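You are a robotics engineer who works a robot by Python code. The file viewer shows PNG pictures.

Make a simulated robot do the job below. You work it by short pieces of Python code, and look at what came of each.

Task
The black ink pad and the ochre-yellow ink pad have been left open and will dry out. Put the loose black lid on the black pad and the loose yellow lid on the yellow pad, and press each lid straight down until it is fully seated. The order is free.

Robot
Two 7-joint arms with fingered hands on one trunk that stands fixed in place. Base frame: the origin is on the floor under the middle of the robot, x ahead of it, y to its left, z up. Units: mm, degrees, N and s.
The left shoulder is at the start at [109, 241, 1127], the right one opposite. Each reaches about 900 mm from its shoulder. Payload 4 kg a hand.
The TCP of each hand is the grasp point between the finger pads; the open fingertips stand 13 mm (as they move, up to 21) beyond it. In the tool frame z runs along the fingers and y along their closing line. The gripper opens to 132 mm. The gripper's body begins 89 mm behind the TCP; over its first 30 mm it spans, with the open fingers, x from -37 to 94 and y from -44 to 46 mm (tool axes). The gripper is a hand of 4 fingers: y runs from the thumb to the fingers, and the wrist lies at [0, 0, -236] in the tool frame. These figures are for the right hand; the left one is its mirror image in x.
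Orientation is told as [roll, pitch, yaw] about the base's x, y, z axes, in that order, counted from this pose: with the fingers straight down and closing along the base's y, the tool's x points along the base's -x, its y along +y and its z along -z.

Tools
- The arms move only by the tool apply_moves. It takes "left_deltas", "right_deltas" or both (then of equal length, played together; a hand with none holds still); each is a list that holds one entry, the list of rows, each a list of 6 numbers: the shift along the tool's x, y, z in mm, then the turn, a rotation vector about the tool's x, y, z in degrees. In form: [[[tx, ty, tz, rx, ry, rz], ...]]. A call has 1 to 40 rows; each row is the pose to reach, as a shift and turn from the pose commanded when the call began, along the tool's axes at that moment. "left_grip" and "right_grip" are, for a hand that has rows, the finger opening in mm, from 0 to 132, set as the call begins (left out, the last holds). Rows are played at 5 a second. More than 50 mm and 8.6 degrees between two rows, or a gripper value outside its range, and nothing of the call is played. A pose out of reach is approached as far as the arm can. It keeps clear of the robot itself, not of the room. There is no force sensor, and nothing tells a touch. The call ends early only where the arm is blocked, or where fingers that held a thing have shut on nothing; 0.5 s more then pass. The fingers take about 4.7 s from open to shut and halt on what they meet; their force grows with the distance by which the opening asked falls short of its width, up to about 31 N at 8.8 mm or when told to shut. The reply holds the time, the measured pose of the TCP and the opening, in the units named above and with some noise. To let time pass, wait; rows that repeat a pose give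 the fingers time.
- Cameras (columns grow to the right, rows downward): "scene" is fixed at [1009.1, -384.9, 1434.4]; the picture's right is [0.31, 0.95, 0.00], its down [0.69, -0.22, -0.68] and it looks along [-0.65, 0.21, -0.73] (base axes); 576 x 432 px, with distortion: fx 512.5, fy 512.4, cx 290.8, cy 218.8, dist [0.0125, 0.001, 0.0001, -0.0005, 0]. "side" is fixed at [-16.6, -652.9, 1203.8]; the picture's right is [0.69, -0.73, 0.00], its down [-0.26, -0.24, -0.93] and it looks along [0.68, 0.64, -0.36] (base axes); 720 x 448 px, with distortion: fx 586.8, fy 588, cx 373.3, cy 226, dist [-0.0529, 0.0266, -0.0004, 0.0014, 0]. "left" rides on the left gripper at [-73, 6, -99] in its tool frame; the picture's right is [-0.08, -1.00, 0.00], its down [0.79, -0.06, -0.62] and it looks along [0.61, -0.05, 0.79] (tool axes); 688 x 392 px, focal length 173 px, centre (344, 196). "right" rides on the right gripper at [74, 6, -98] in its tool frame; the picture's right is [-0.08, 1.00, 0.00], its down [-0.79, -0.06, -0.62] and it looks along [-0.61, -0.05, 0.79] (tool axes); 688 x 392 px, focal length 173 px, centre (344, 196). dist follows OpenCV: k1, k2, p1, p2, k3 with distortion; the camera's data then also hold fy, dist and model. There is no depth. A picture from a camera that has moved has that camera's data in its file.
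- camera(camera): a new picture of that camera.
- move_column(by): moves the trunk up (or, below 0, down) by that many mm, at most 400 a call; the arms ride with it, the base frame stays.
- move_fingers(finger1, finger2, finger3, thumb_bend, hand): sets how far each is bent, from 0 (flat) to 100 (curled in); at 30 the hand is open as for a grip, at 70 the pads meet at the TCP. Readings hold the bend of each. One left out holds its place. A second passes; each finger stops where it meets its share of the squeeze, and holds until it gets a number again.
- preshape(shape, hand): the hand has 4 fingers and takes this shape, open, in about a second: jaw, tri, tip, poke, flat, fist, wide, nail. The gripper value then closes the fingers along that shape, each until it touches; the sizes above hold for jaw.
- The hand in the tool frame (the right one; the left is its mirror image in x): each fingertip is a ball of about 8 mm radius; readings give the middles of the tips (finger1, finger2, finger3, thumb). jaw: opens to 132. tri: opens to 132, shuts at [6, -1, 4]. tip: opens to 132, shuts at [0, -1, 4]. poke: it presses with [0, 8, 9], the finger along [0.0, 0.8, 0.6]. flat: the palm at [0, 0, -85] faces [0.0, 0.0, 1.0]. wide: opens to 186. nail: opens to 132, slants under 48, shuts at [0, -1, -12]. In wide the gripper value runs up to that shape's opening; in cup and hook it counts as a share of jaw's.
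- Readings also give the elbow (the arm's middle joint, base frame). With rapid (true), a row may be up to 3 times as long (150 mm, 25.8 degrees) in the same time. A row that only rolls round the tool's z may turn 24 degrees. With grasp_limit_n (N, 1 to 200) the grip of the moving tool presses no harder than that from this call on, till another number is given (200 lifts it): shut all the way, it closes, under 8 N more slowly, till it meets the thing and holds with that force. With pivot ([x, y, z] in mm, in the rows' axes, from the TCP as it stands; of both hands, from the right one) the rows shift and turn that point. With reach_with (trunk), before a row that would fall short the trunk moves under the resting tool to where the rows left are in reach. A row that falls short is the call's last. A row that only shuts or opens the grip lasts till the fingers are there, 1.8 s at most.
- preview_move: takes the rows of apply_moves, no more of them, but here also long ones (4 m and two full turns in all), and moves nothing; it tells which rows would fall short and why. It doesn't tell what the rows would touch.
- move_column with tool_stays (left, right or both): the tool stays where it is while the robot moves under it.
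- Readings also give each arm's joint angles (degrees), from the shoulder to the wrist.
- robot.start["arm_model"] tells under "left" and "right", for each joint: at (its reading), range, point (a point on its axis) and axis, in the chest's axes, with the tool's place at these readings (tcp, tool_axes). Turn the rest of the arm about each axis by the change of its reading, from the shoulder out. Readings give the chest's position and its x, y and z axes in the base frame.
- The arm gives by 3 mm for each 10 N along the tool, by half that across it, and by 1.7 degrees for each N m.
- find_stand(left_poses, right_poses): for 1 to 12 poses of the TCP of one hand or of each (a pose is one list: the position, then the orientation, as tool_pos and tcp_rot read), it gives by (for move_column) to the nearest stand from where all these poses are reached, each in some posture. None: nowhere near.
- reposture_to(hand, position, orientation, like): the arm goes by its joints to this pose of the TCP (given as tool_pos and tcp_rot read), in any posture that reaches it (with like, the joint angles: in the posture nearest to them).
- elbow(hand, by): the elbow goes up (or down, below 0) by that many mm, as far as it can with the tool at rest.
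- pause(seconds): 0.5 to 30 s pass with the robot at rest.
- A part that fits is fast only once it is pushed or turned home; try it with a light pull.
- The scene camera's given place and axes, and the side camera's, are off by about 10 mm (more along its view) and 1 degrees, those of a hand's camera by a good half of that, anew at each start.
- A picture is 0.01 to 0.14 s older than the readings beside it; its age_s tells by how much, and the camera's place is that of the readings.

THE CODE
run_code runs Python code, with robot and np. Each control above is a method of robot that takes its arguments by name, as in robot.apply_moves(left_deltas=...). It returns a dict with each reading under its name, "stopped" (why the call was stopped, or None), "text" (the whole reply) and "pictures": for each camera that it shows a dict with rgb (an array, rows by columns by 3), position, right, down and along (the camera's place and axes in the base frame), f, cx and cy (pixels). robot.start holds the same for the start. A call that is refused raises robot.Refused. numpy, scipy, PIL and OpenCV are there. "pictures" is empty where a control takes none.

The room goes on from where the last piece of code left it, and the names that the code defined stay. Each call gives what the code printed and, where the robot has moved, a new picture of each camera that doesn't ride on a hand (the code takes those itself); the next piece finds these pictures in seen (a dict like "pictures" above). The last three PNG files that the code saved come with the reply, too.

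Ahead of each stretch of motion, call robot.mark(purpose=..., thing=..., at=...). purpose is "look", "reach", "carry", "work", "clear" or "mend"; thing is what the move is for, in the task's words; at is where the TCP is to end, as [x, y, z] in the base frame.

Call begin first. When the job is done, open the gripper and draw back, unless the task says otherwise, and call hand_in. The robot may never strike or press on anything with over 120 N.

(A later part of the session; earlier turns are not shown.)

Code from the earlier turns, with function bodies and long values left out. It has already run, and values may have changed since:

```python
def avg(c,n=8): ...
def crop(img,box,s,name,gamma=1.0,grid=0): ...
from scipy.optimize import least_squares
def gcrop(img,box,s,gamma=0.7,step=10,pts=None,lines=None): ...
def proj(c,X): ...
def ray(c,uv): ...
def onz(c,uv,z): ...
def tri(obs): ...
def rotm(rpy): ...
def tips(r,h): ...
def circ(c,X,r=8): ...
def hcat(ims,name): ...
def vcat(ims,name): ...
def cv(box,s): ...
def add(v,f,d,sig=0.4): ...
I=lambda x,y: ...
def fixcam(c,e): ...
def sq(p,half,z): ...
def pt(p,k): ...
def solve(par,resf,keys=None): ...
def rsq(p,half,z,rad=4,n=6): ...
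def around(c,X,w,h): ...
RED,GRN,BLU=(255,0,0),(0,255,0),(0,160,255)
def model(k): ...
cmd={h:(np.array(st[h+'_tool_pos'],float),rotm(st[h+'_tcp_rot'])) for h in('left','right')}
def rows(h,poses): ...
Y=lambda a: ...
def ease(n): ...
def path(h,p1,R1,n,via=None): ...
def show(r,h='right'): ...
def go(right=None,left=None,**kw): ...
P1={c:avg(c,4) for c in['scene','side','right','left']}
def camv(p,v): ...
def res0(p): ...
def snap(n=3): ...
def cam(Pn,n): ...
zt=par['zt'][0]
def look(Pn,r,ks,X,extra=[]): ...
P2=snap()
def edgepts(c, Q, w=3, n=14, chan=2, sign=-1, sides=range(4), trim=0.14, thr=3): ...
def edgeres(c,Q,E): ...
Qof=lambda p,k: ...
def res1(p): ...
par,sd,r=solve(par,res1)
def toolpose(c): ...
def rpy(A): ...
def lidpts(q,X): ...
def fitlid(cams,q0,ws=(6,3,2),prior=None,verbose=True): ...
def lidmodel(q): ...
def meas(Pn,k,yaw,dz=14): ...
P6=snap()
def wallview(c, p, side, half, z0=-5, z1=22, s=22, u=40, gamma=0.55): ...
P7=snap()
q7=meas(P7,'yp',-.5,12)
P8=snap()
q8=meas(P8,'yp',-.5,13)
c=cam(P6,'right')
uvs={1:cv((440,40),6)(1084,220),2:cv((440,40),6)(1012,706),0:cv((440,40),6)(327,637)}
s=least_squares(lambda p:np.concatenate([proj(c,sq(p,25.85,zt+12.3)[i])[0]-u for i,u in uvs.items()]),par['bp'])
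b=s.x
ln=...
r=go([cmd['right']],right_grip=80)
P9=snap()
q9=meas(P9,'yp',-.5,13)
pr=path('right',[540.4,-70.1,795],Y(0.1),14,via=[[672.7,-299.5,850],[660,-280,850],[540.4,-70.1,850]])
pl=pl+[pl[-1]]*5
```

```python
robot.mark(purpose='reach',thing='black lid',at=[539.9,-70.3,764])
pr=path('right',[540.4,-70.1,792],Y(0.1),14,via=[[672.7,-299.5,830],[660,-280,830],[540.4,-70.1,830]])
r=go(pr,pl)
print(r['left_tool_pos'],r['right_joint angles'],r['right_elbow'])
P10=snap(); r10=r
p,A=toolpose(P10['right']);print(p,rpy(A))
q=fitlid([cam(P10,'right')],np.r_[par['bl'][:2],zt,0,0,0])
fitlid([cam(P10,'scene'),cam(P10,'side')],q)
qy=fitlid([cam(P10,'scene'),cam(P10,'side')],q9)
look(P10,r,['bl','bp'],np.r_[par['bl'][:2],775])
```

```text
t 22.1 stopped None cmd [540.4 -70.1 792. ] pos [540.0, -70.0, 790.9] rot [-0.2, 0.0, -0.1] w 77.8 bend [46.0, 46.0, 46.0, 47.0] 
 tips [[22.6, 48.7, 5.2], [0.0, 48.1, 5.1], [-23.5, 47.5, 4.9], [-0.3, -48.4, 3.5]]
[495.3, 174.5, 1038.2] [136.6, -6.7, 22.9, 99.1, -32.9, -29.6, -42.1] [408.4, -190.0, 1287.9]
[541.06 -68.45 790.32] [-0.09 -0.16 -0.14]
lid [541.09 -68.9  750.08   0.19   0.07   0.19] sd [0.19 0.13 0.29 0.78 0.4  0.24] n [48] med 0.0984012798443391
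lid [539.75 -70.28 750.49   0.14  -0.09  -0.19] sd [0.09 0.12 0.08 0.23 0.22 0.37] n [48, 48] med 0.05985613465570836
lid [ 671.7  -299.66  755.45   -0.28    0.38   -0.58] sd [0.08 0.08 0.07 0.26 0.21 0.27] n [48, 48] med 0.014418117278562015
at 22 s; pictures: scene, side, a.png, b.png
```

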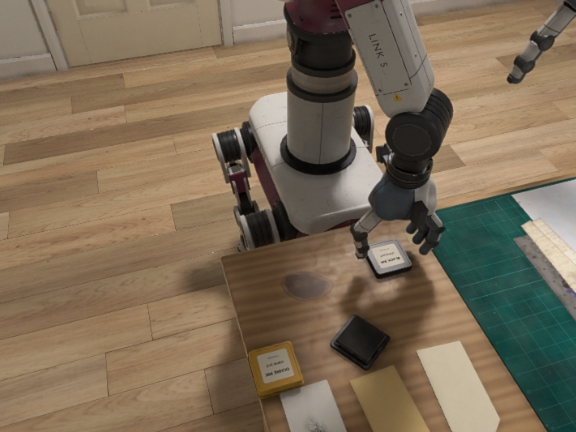

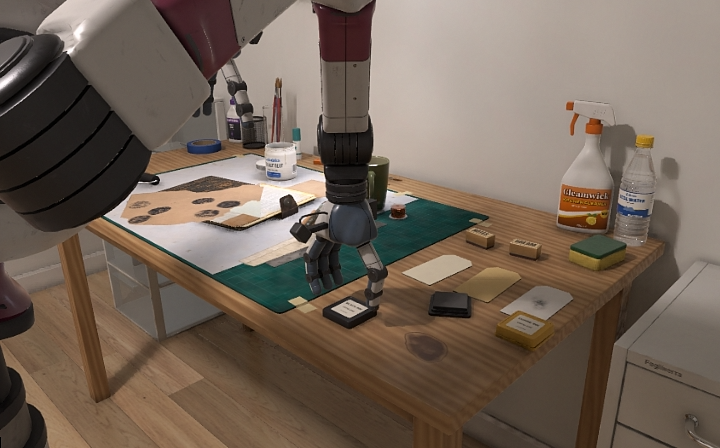

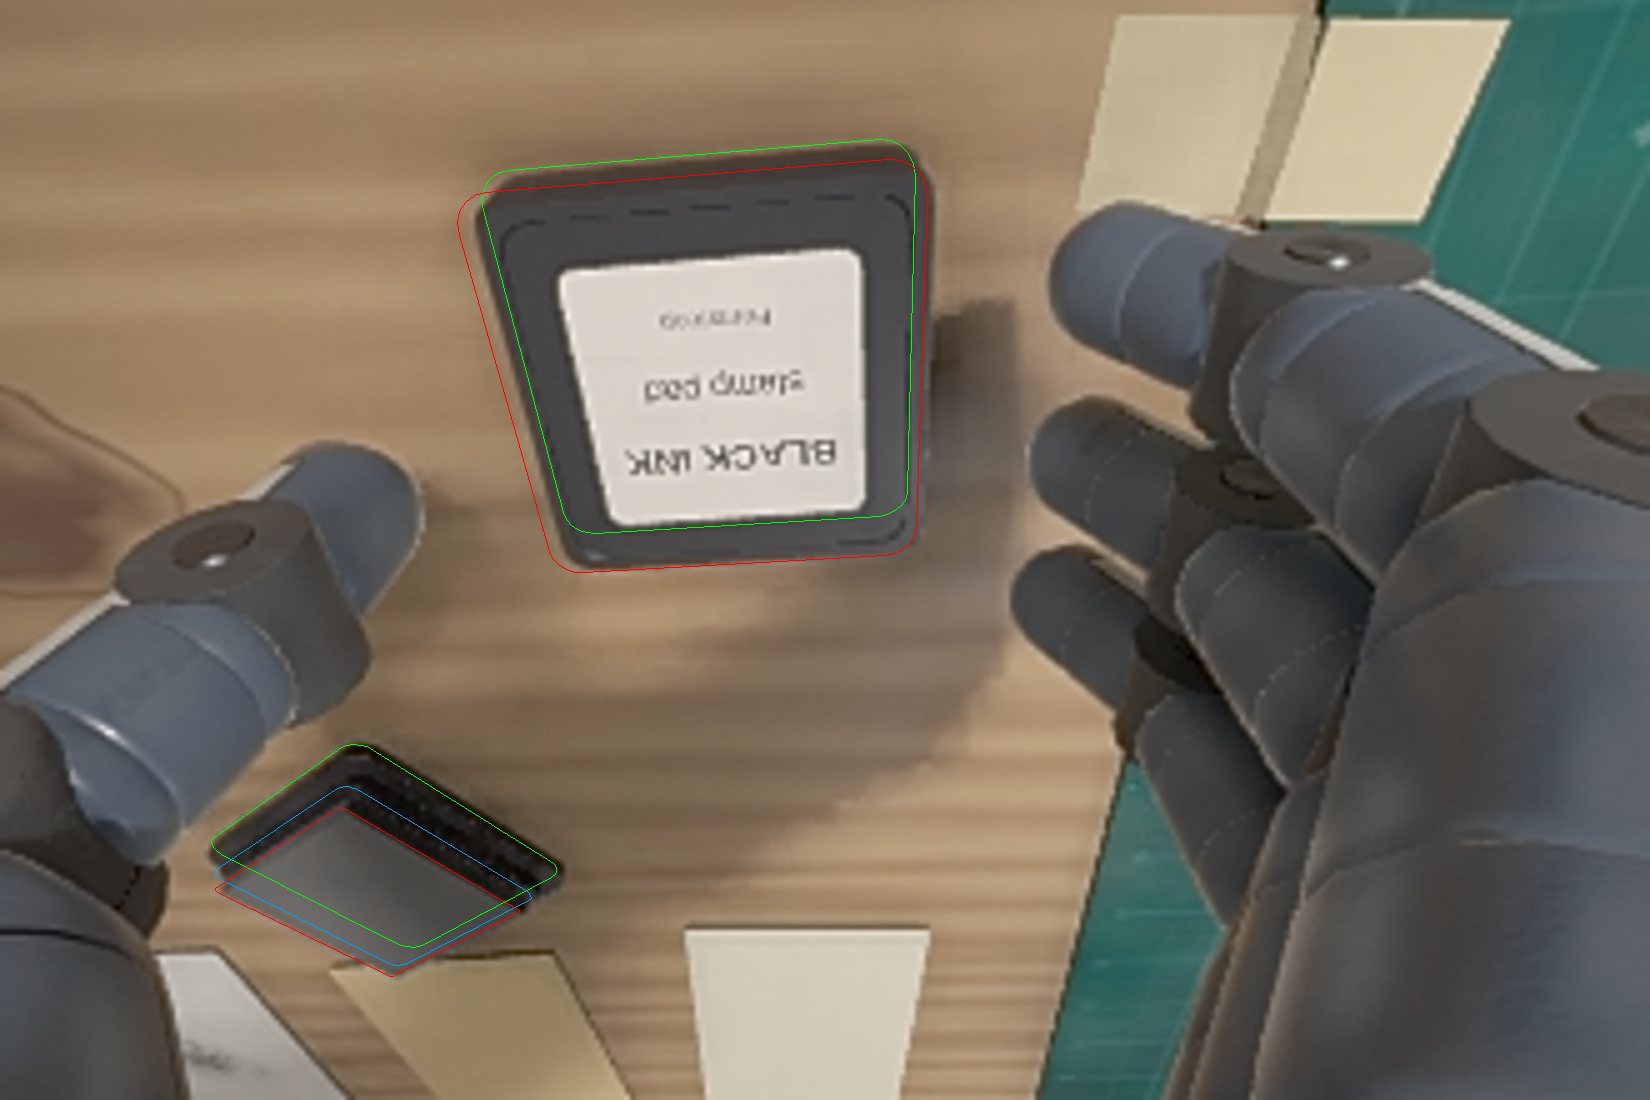

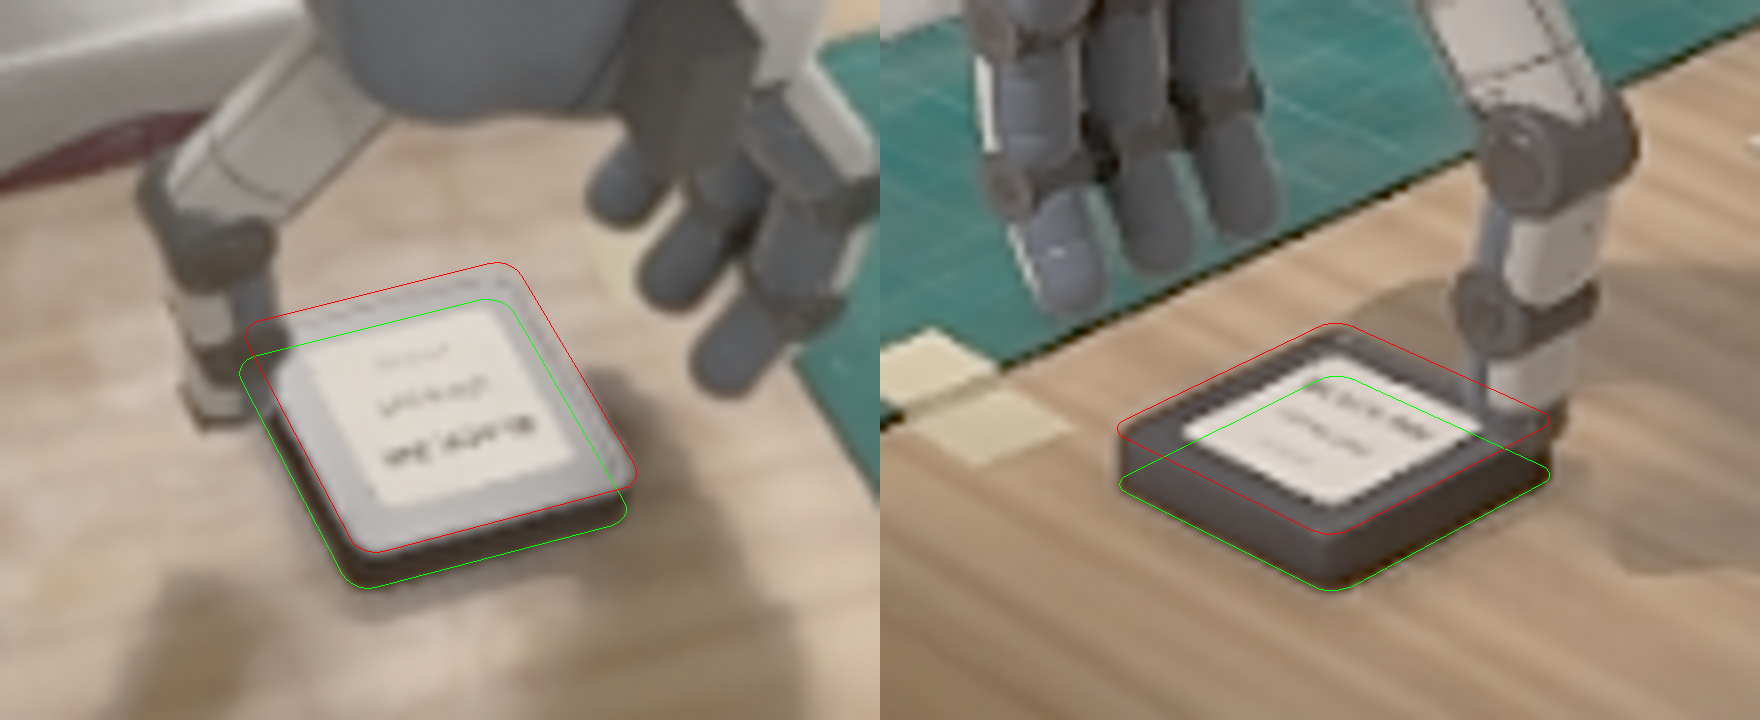

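```python
robot.mark(purpose='reach',thing='black lid',at=[539.9,-70.3,764])
r=go(path('right',[540.4,-70.4,764.9],Y(0.2),5),right_grip=73)
r=go([cmd['right']],right_grip=48,grasp_limit_n=18)
P11=snap(); r11=r
q11=meas(P11,'bl',0,14)
look(P11,r,[],np.r_[par['bl'][:2],765],lidmodel(q11))
# black pad by edges, each hand view anchored on the lid seen in it
def anchored(Pn,qtrue):
    c=cam(Pn,'right'); q=fitlid([c],qtrue,verbose=False); c['position']=c['position']+(qtrue[:3]-q[:3]); return c
qb=np.r_[539.8,-70.3,zt,0,0,0]; qy0=np.r_[par['yl'][:2],zt,0,0,0]
cl=[('R1',anchored(P1,qy0)),('R2',anchored(P2,qy0)),('R7',anchored(P7,q7)),('R10',anchored(P10,qb)),('S',cam(P10,'scene')),('D',cam(P10,'side'))]
b=par['bp']
ims=[]
for n,c in cl:
    w=170 if n=='R7' else 85
    ims.append(gcrop(c['rgbf'],around(c,np.r_[b[:2],zt+6],w,w),540//w,step=0,gamma=0.55,lines=[(proj(c,rsq(b,32.5,zt,5)),GRN),(proj(c,rsq(b,25.9,zt+12.3,.5)),RED)]))
vcat([hcat(ims[:3],None),hcat(ims[3:],None)],'c.png')
```

```text
t 23.3 stopped None cmd [540.4 -70.4 764.9] pos [540.0, -71.5, 765.1] rot [-0.1, 0.0, 0.3] w 72.7 bend [48.0, 48.0, 48.0, 48.0] 
 tips [[23.0, 45.3, 4.9], [-0.8, 44.6, 5.0], [-23.1, 45.1, 5.4], [0.0, -45.6, 2.6]]
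t 24.3 stopped None cmd [540.4 -70.4 764.9] pos [540.0, -71.8, 765.0] rot [0.1, 0.0, 0.5] w 58.0 bend [52.0, 52.0, 52.0, 53.0] 
 tips [[22.6, 38.5, 5.4], [0.3, 37.8, 5.1], [-23.7, 37.5, 5.6], [0.1, -37.9, 2.8]]
tool [540.31 -70.26 764.05] [ 0.13 -0.05  0.25]
lid [540.04 -69.9  750.21  -1.15  -0.02  -0.19] sd [0.14 0.08 0.18 0.55 0.25 0.21] n [48] med 0.0778969020120317
 in hand [ -0.27   0.36 -13.84]
lid [539.65 -70.66 750.84  -0.62  -0.01   0.33] sd [0.11 0.13 0.09 0.26 0.26 0.41] n [43, 41] med 0.0905271945192021
at 24 s; pictures: scene, side, a.png, b.png, c.png
```

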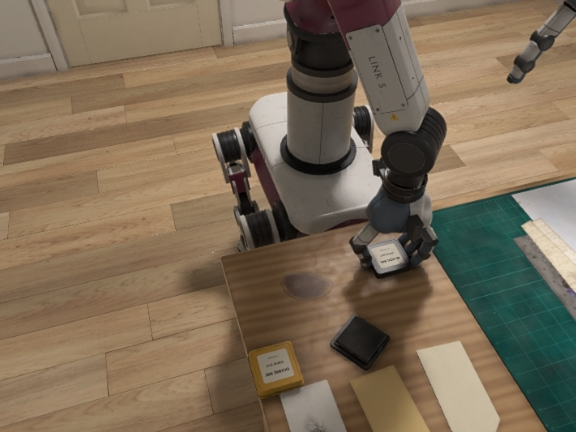

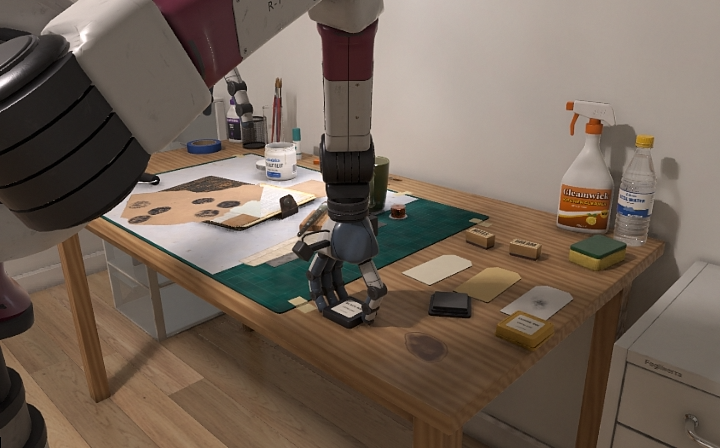

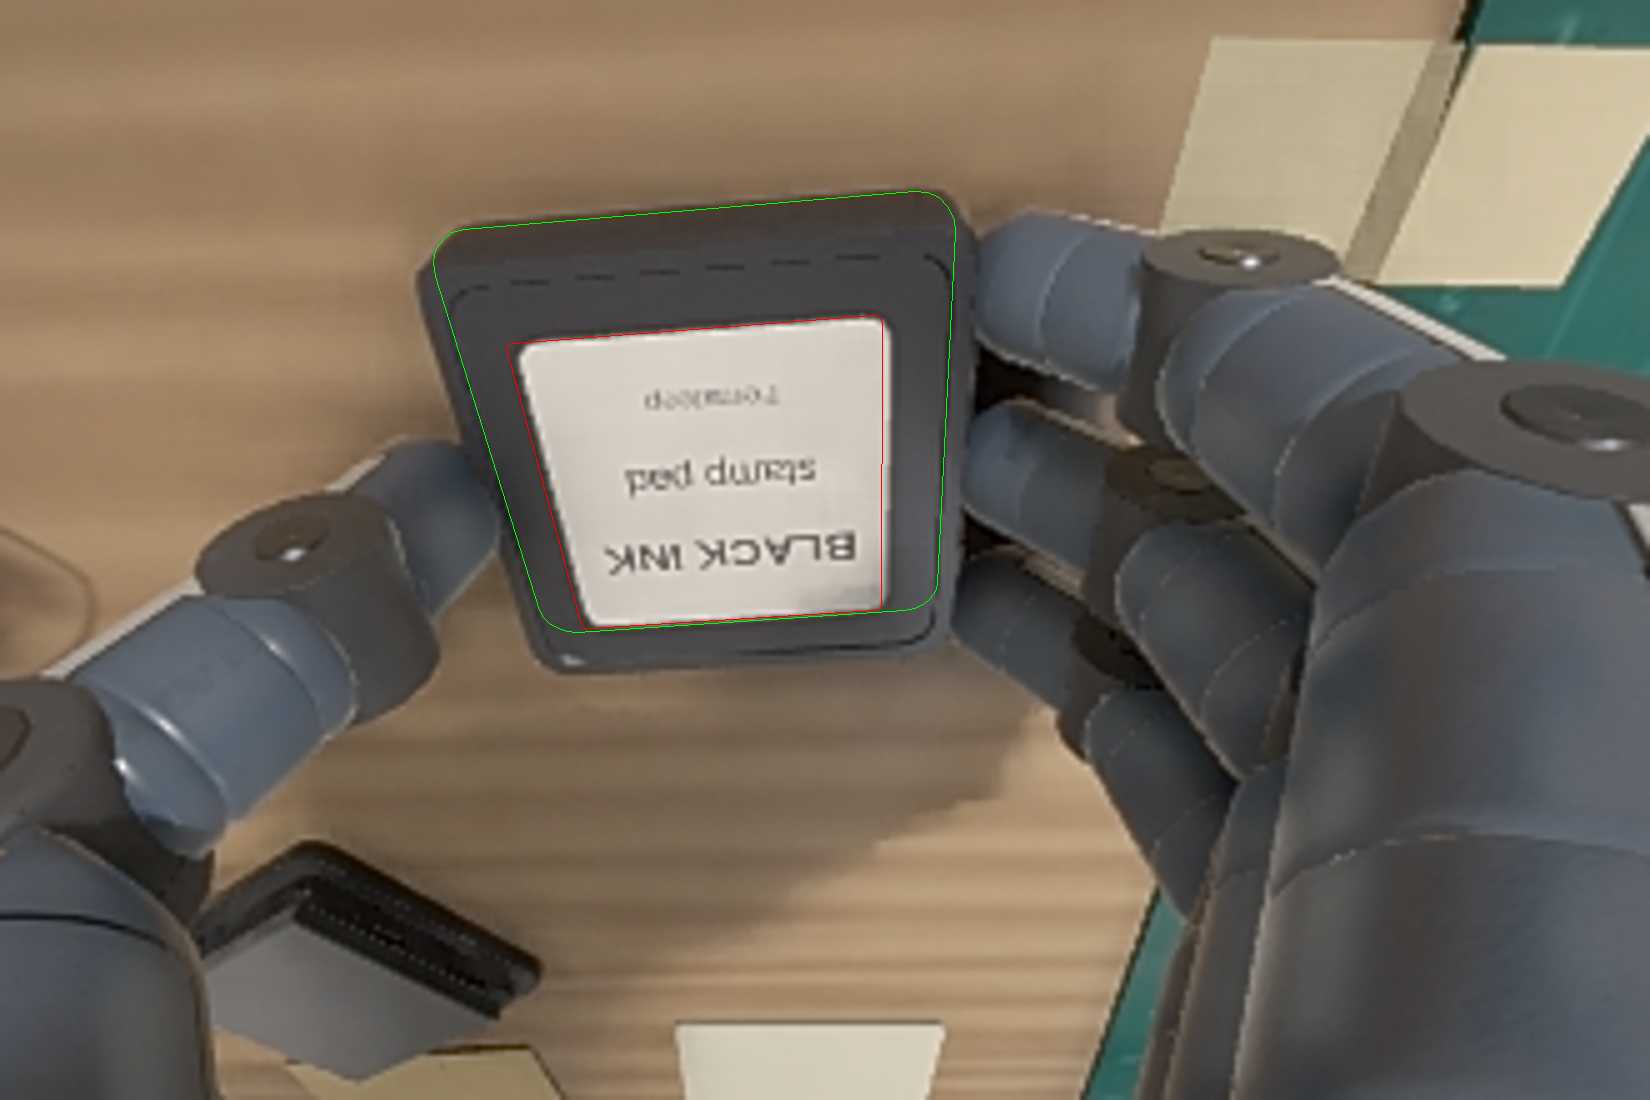

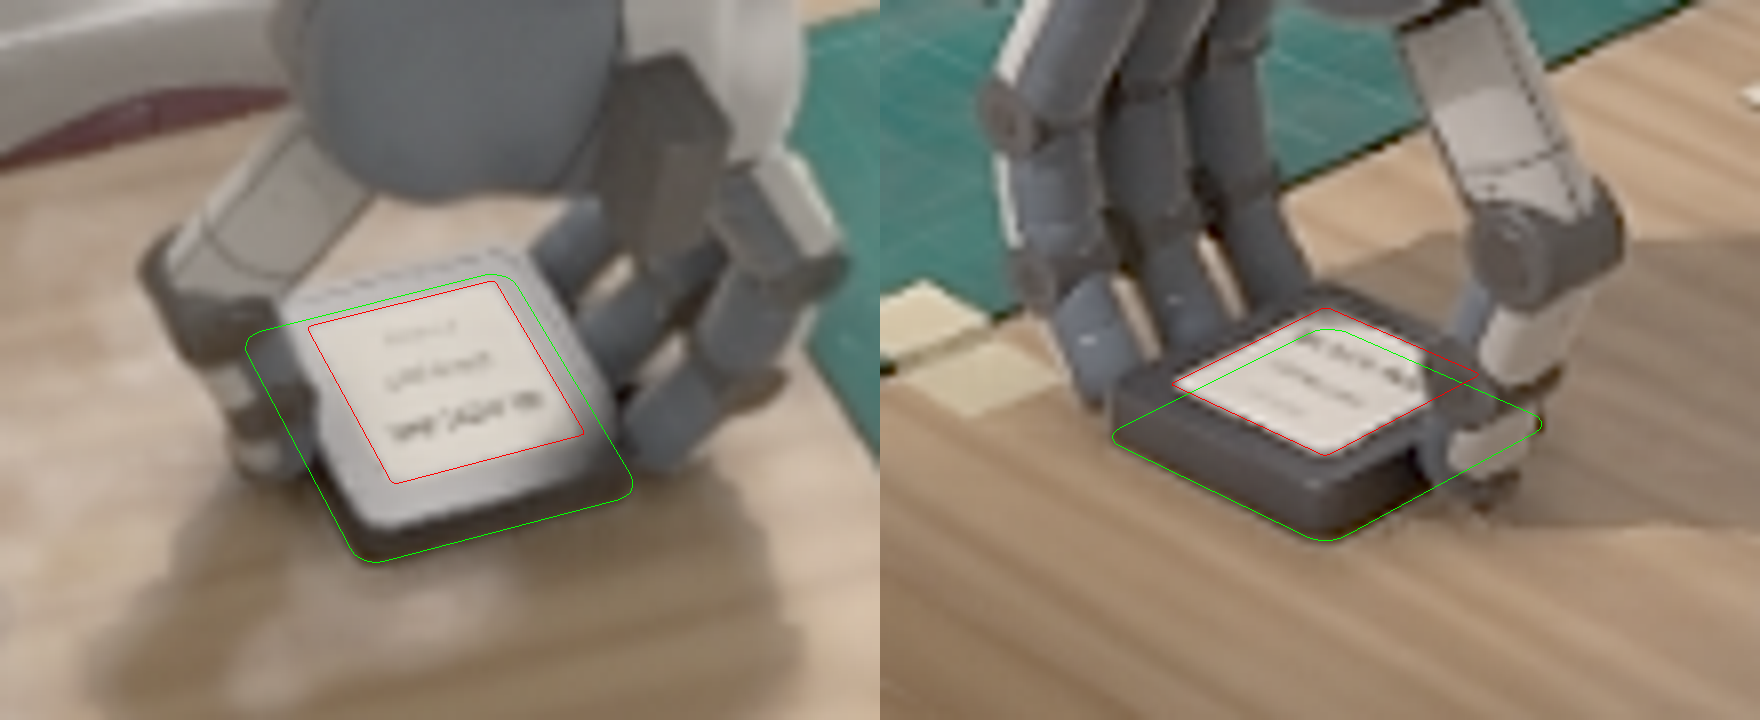

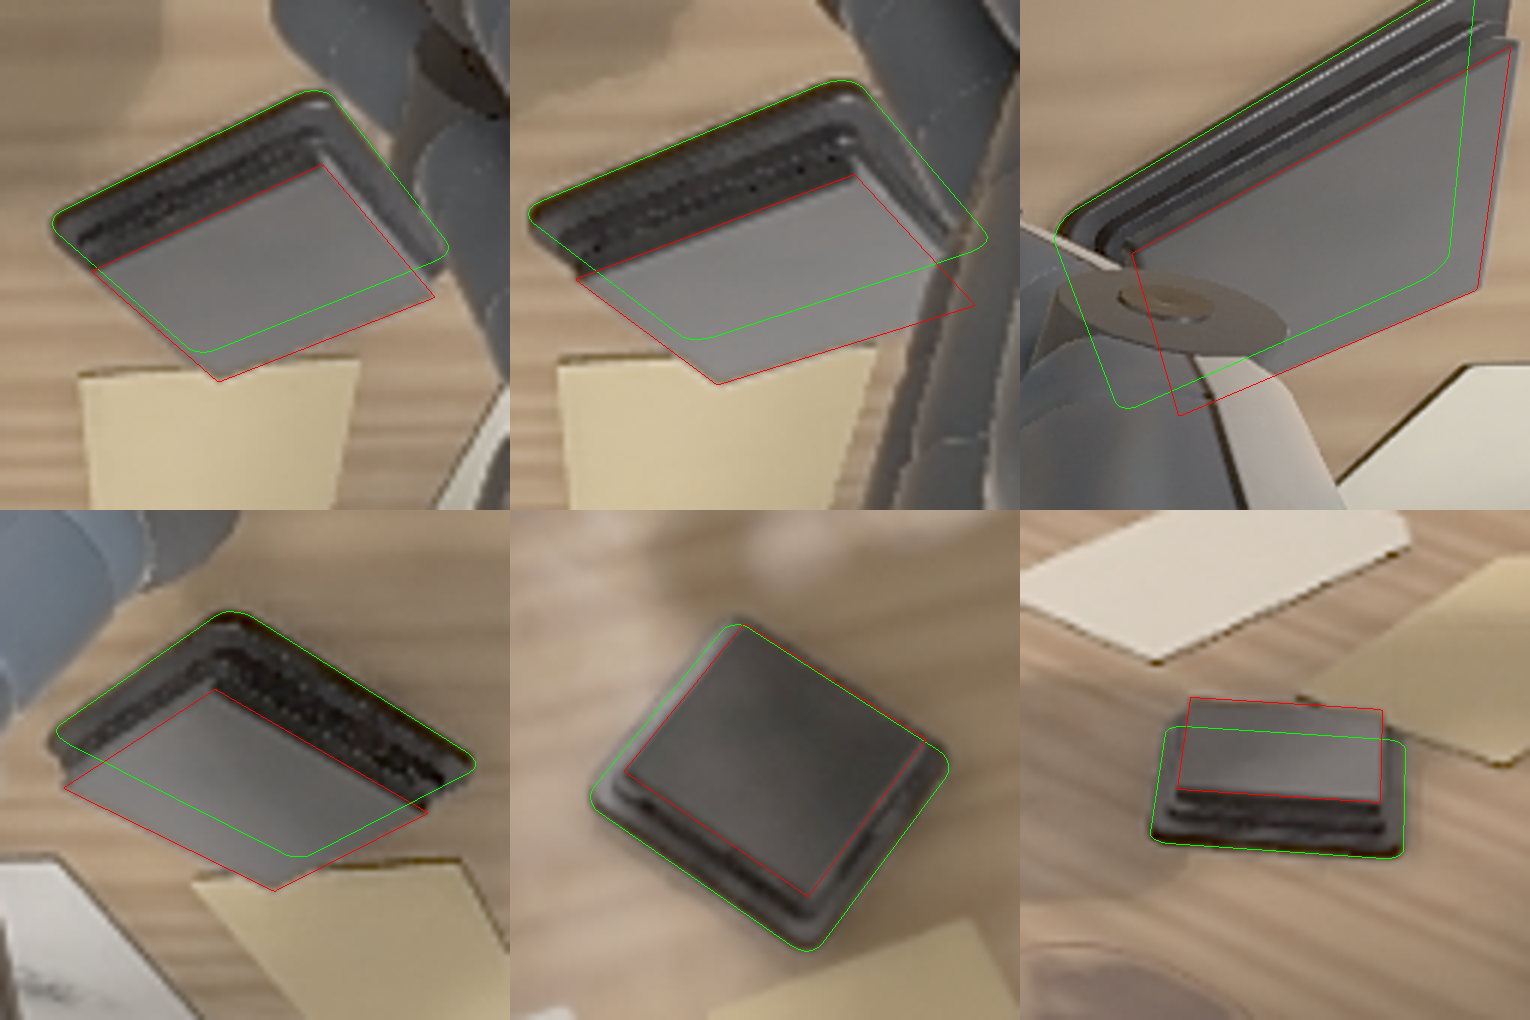

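```python
pr=path('right',[667.2,-169.7,784],Y(34.1),12,via=[[540.4,-70.4,825],[667.2,-169.7,825]])
pv=robot.preview_move(right_deltas=rows('right',pr+[([667,-170,752],Y(34.1))]))['text'];print(pv)
if pv.startswith('every row'):
    robot.mark(purpose='carry',thing='black lid',at=[666.2,-170,770])
    r=go(pr)
    P12=snap(); r12=r
    q12=meas(P12,'bp',34.1,14)
    look(P12,r,[],np.r_[par['bp'][:2],770],lidmodel(q12)+model('bp')[:1])
```

```text
every row is in reach
right fingertips at the last pose, as now bent (base frame): [[626.0, -152.0, 746.0], [645.0, -139.0, 746.0], [664.0, -126.0, 746.0], [688.0, -202.0, 748.0]]
t 27.0 stopped None cmd [ 667.2 -169.7  784. ] pos [666.9, -169.8, 782.8] rot [-0.1, 0.0, 34.2] w 56.9 bend [52.0, 52.0, 52.0, 53.0] 
 tips [[23.5, 36.9, 4.6], [0.8, 36.7, 4.8], [-22.7, 37.6, 5.2], [0.1, -37.9, 2.8]]
tool [ 666.08 -169.47  783.04] [ 0.09  0.04 34.08]
lid [ 665.81 -169.76  769.05   -0.99    0.26   33.98] sd [0.14 0.07 0.17 0.55 0.25 0.2 ] n [48] med 0.07959009355407498
 in hand [ -0.28  -0.29 -13.99]
lid [ 665.58 -170.46  768.67   -0.25    0.03   33.81] sd [0.11 0.11 0.09 0.4  0.26 0.33] n [37, 48] med 0.0892316834214753
at 27 s; pictures: scene, side, a.png, b.png
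```

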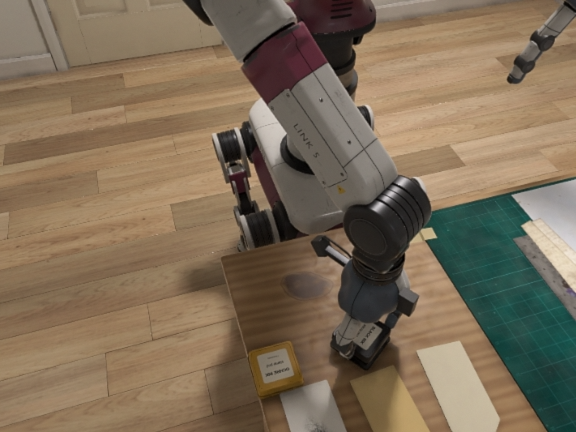

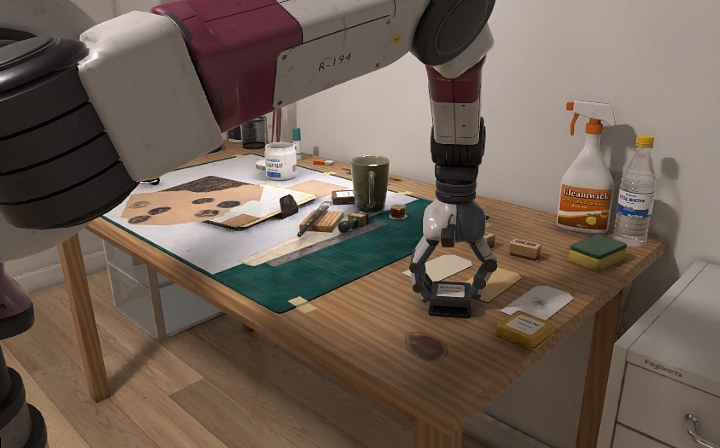

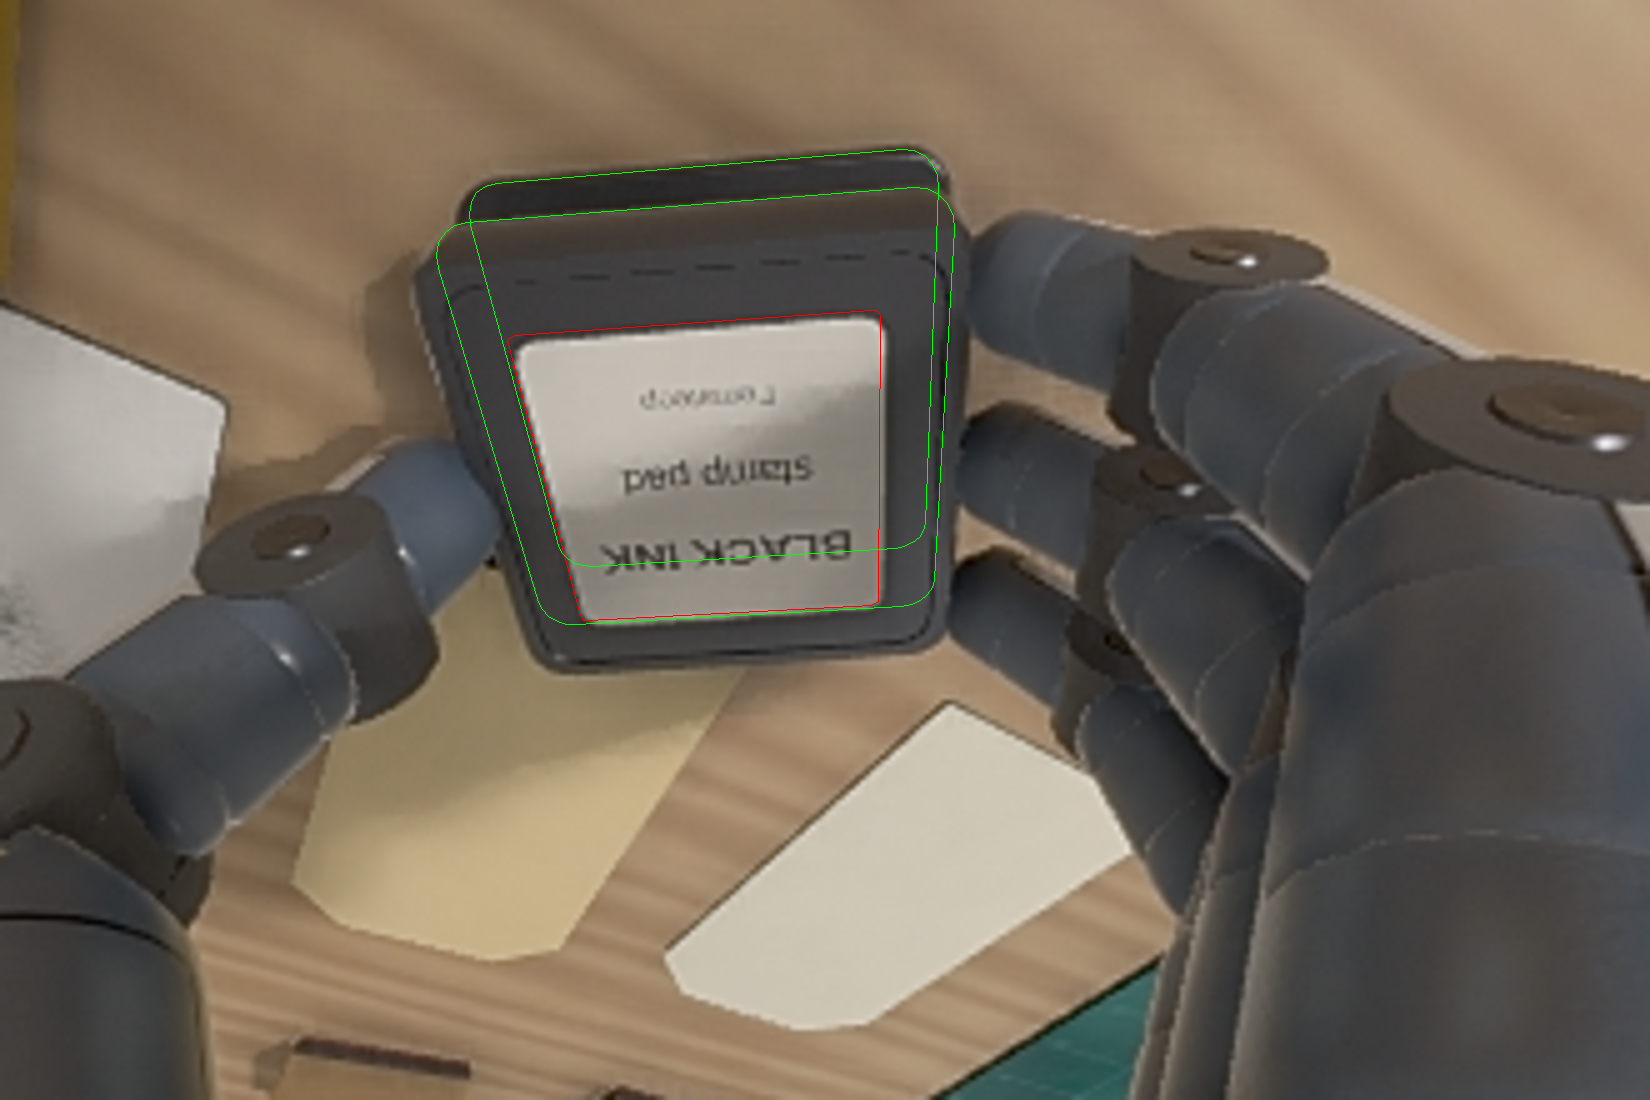

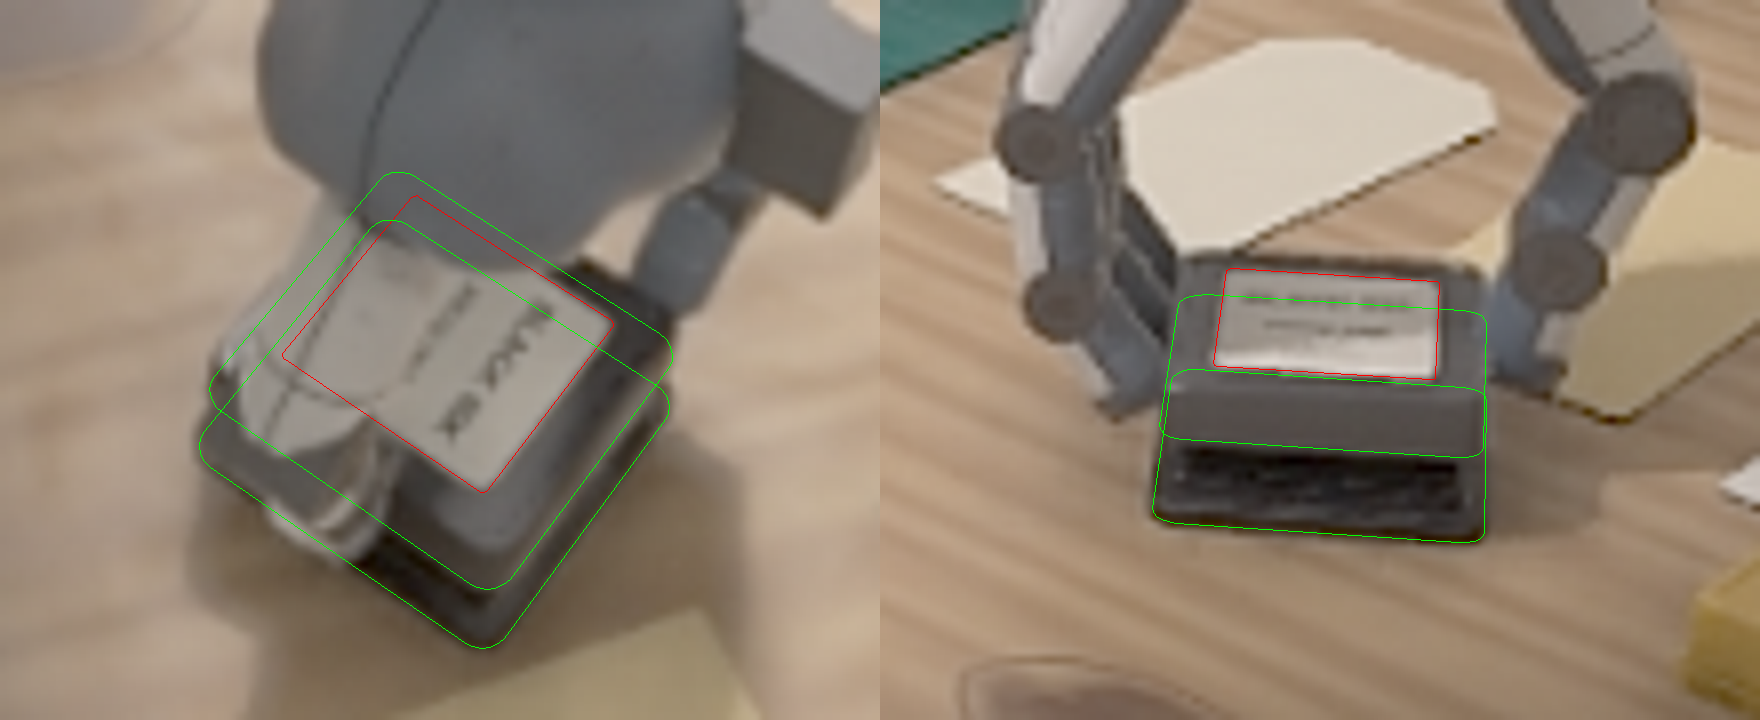

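```python
robot.mark(purpose='carry',thing='black lid',at=[666.2,-170,769])
r=go(path('right',[667.4,-169.4,767.5],Y(34.2),8,via=[[667.4,-169.4,781],[667.4,-169.4,774]]),right_grip=44,grasp_limit_n=30)
P13=snap(); r13=r
q13=meas(P13,'bp',34.1,13.5)
look(P13,r,[],np.r_[par['bp'][:2],770],lidmodel(q13)[1:]+model('bp')[:1])
```

```text
t 28.8 stopped None cmd [ 667.4 -169.4  767.5] pos [667.6, -170.2, 769.8] rot [0.0, 0.0, 34.0] w 56.4 bend [53.0, 53.0, 53.0, 53.0] 
 tips [[23.5, 36.9, 4.6], [0.4, 35.6, 4.9], [-23.2, 34.6, 5.2], [0.1, -37.9, 2.8]]
tool [ 667.12 -170.08  770.42] [-0.01 -0.01 33.96]
lid [ 667.14 -170.65  757.08   -1.02    0.23   33.63] sd [0.14 0.07 0.17 0.54 0.24 0.21] n [48] med 0.09199453185404355
 in hand [  0.02  -0.57 -13.34]
lid [ 666.47 -170.34  755.98   -0.22    0.06   33.78] sd [0.12 0.12 0.1  0.45 0.28 0.35] n [35, 48] med 0.0950386375505376
at 29 s; pictures: scene, side, a.png, b.png
```

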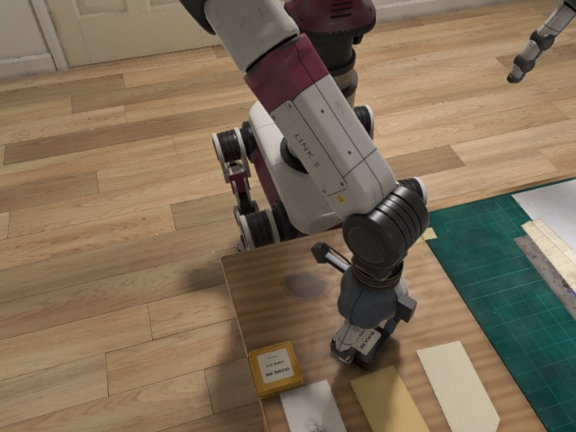

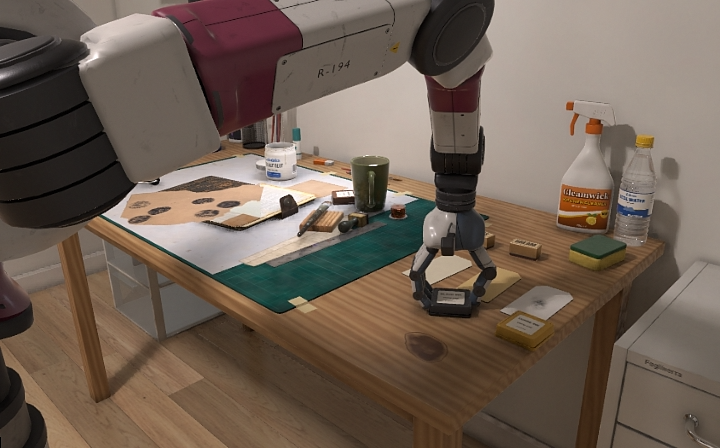

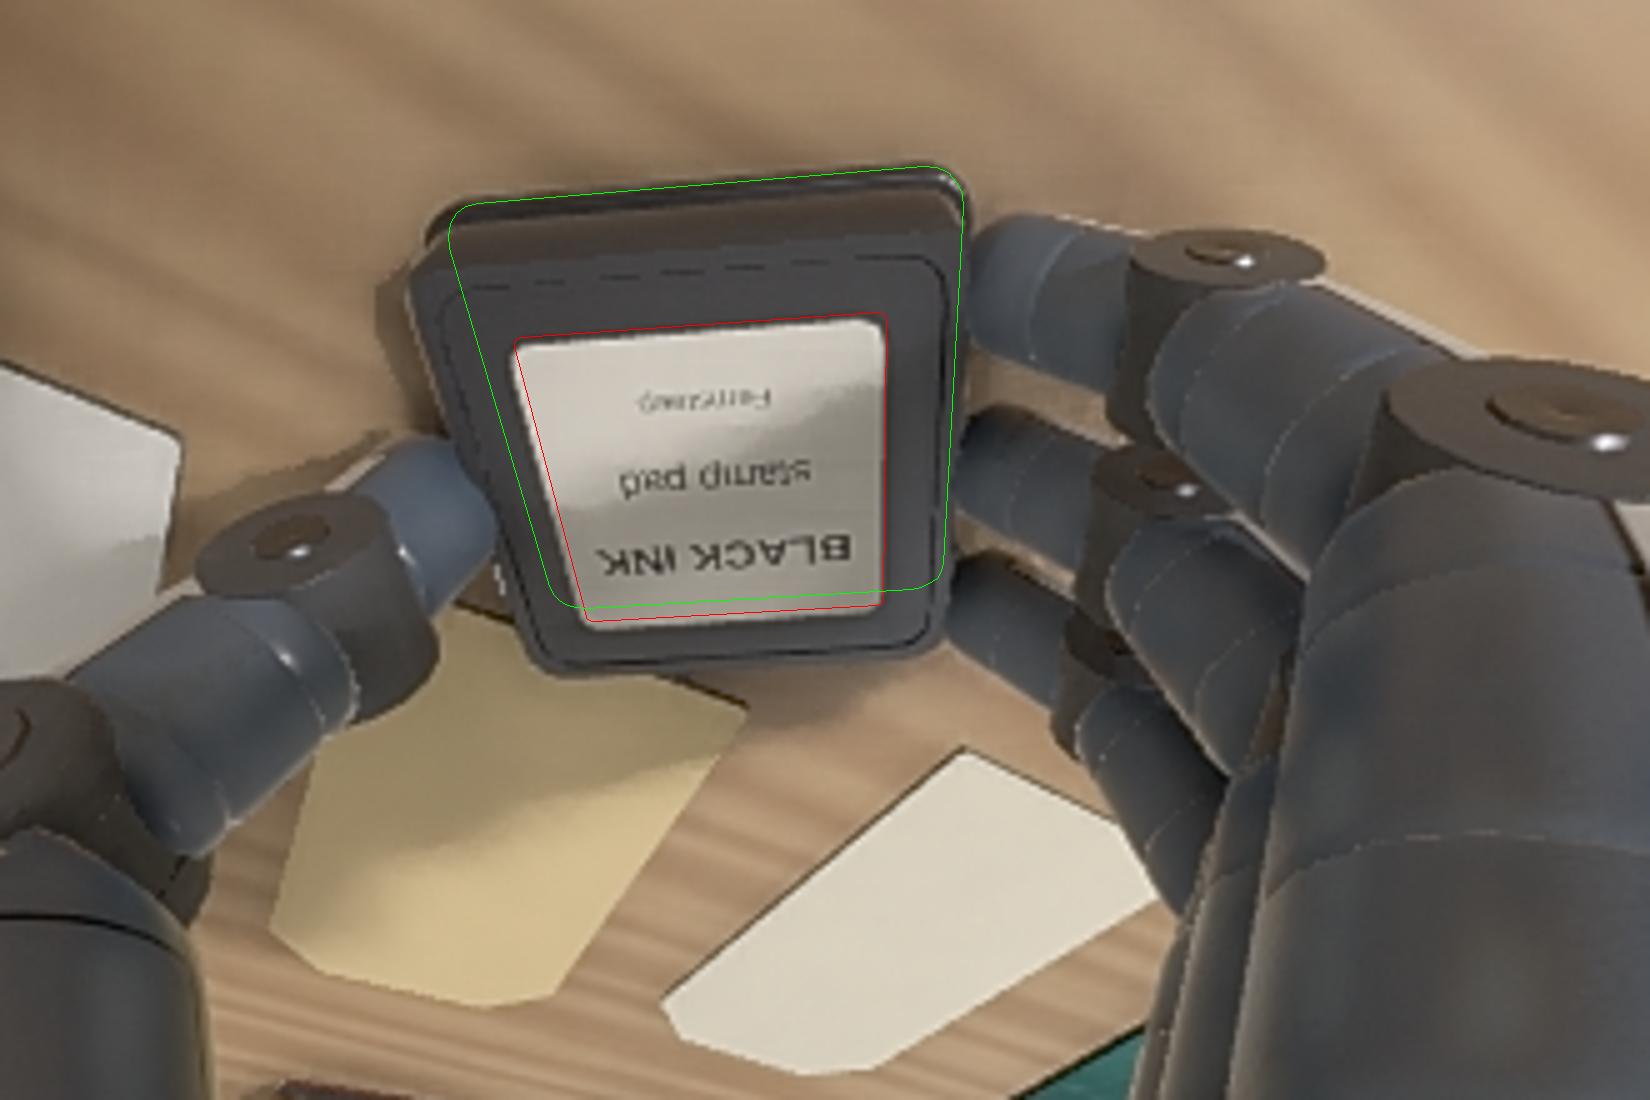

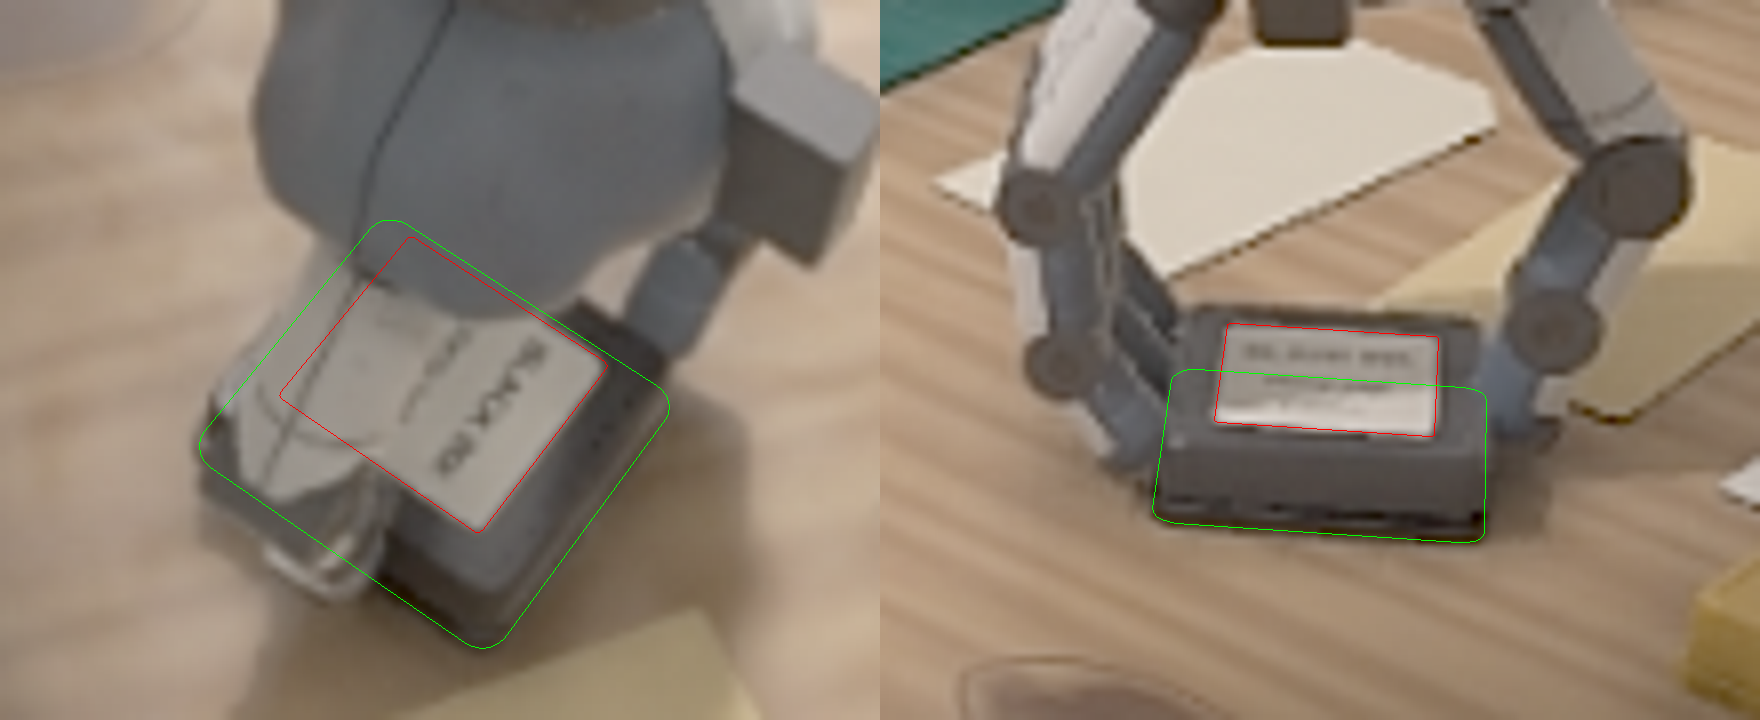

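```python
robot.mark(purpose='work',thing='black lid',at=[666.4,-170,767])
r=go(path('right',[667.1,-169.4,755],Y(34.2),7))
P14=snap(); r14=r
q14=meas(P14,'bp',34.1,12.3)
look(P14,r,[],np.r_[par['bp'][:2],770],lidmodel(q14)[1:])
hcat([wallview(cam(Pn,'side'),np.r_[q[:2],q[5]],180,31.3) for Pn,q in((P13,q13),(P14,q14))],'c.png')
```

```text
t 30.3 stopped None cmd [ 667.1 -169.4  755. ] pos [666.5, -169.3, 766.6] rot [0.1, -0.3, 34.1] w 56.9 bend [53.0, 53.0, 53.0, 52.0] 
 tips [[22.7, 36.3, 4.7], [0.4, 35.6, 4.9], [-23.2, 34.6, 5.2], [0.1, -37.9, 2.8]]
tool [ 667.91 -169.34  767.3 ] [-0.08 -0.46 33.99]
lid [ 667.85 -170.07  755.46   -0.83    0.15   33.67] sd [0.15 0.07 0.18 0.52 0.25 0.21] n [48] med 0.09961069894310715
 in hand [ -0.05  -0.73 -11.84]
lid [ 666.51 -170.1   755.03   -0.19   -0.23   33.59] sd [0.12 0.12 0.1  0.44 0.27 0.34] n [34, 48] med 0.08510372904307532
at 30 s; pictures: scene, side, a.png, b.png, c.png
```

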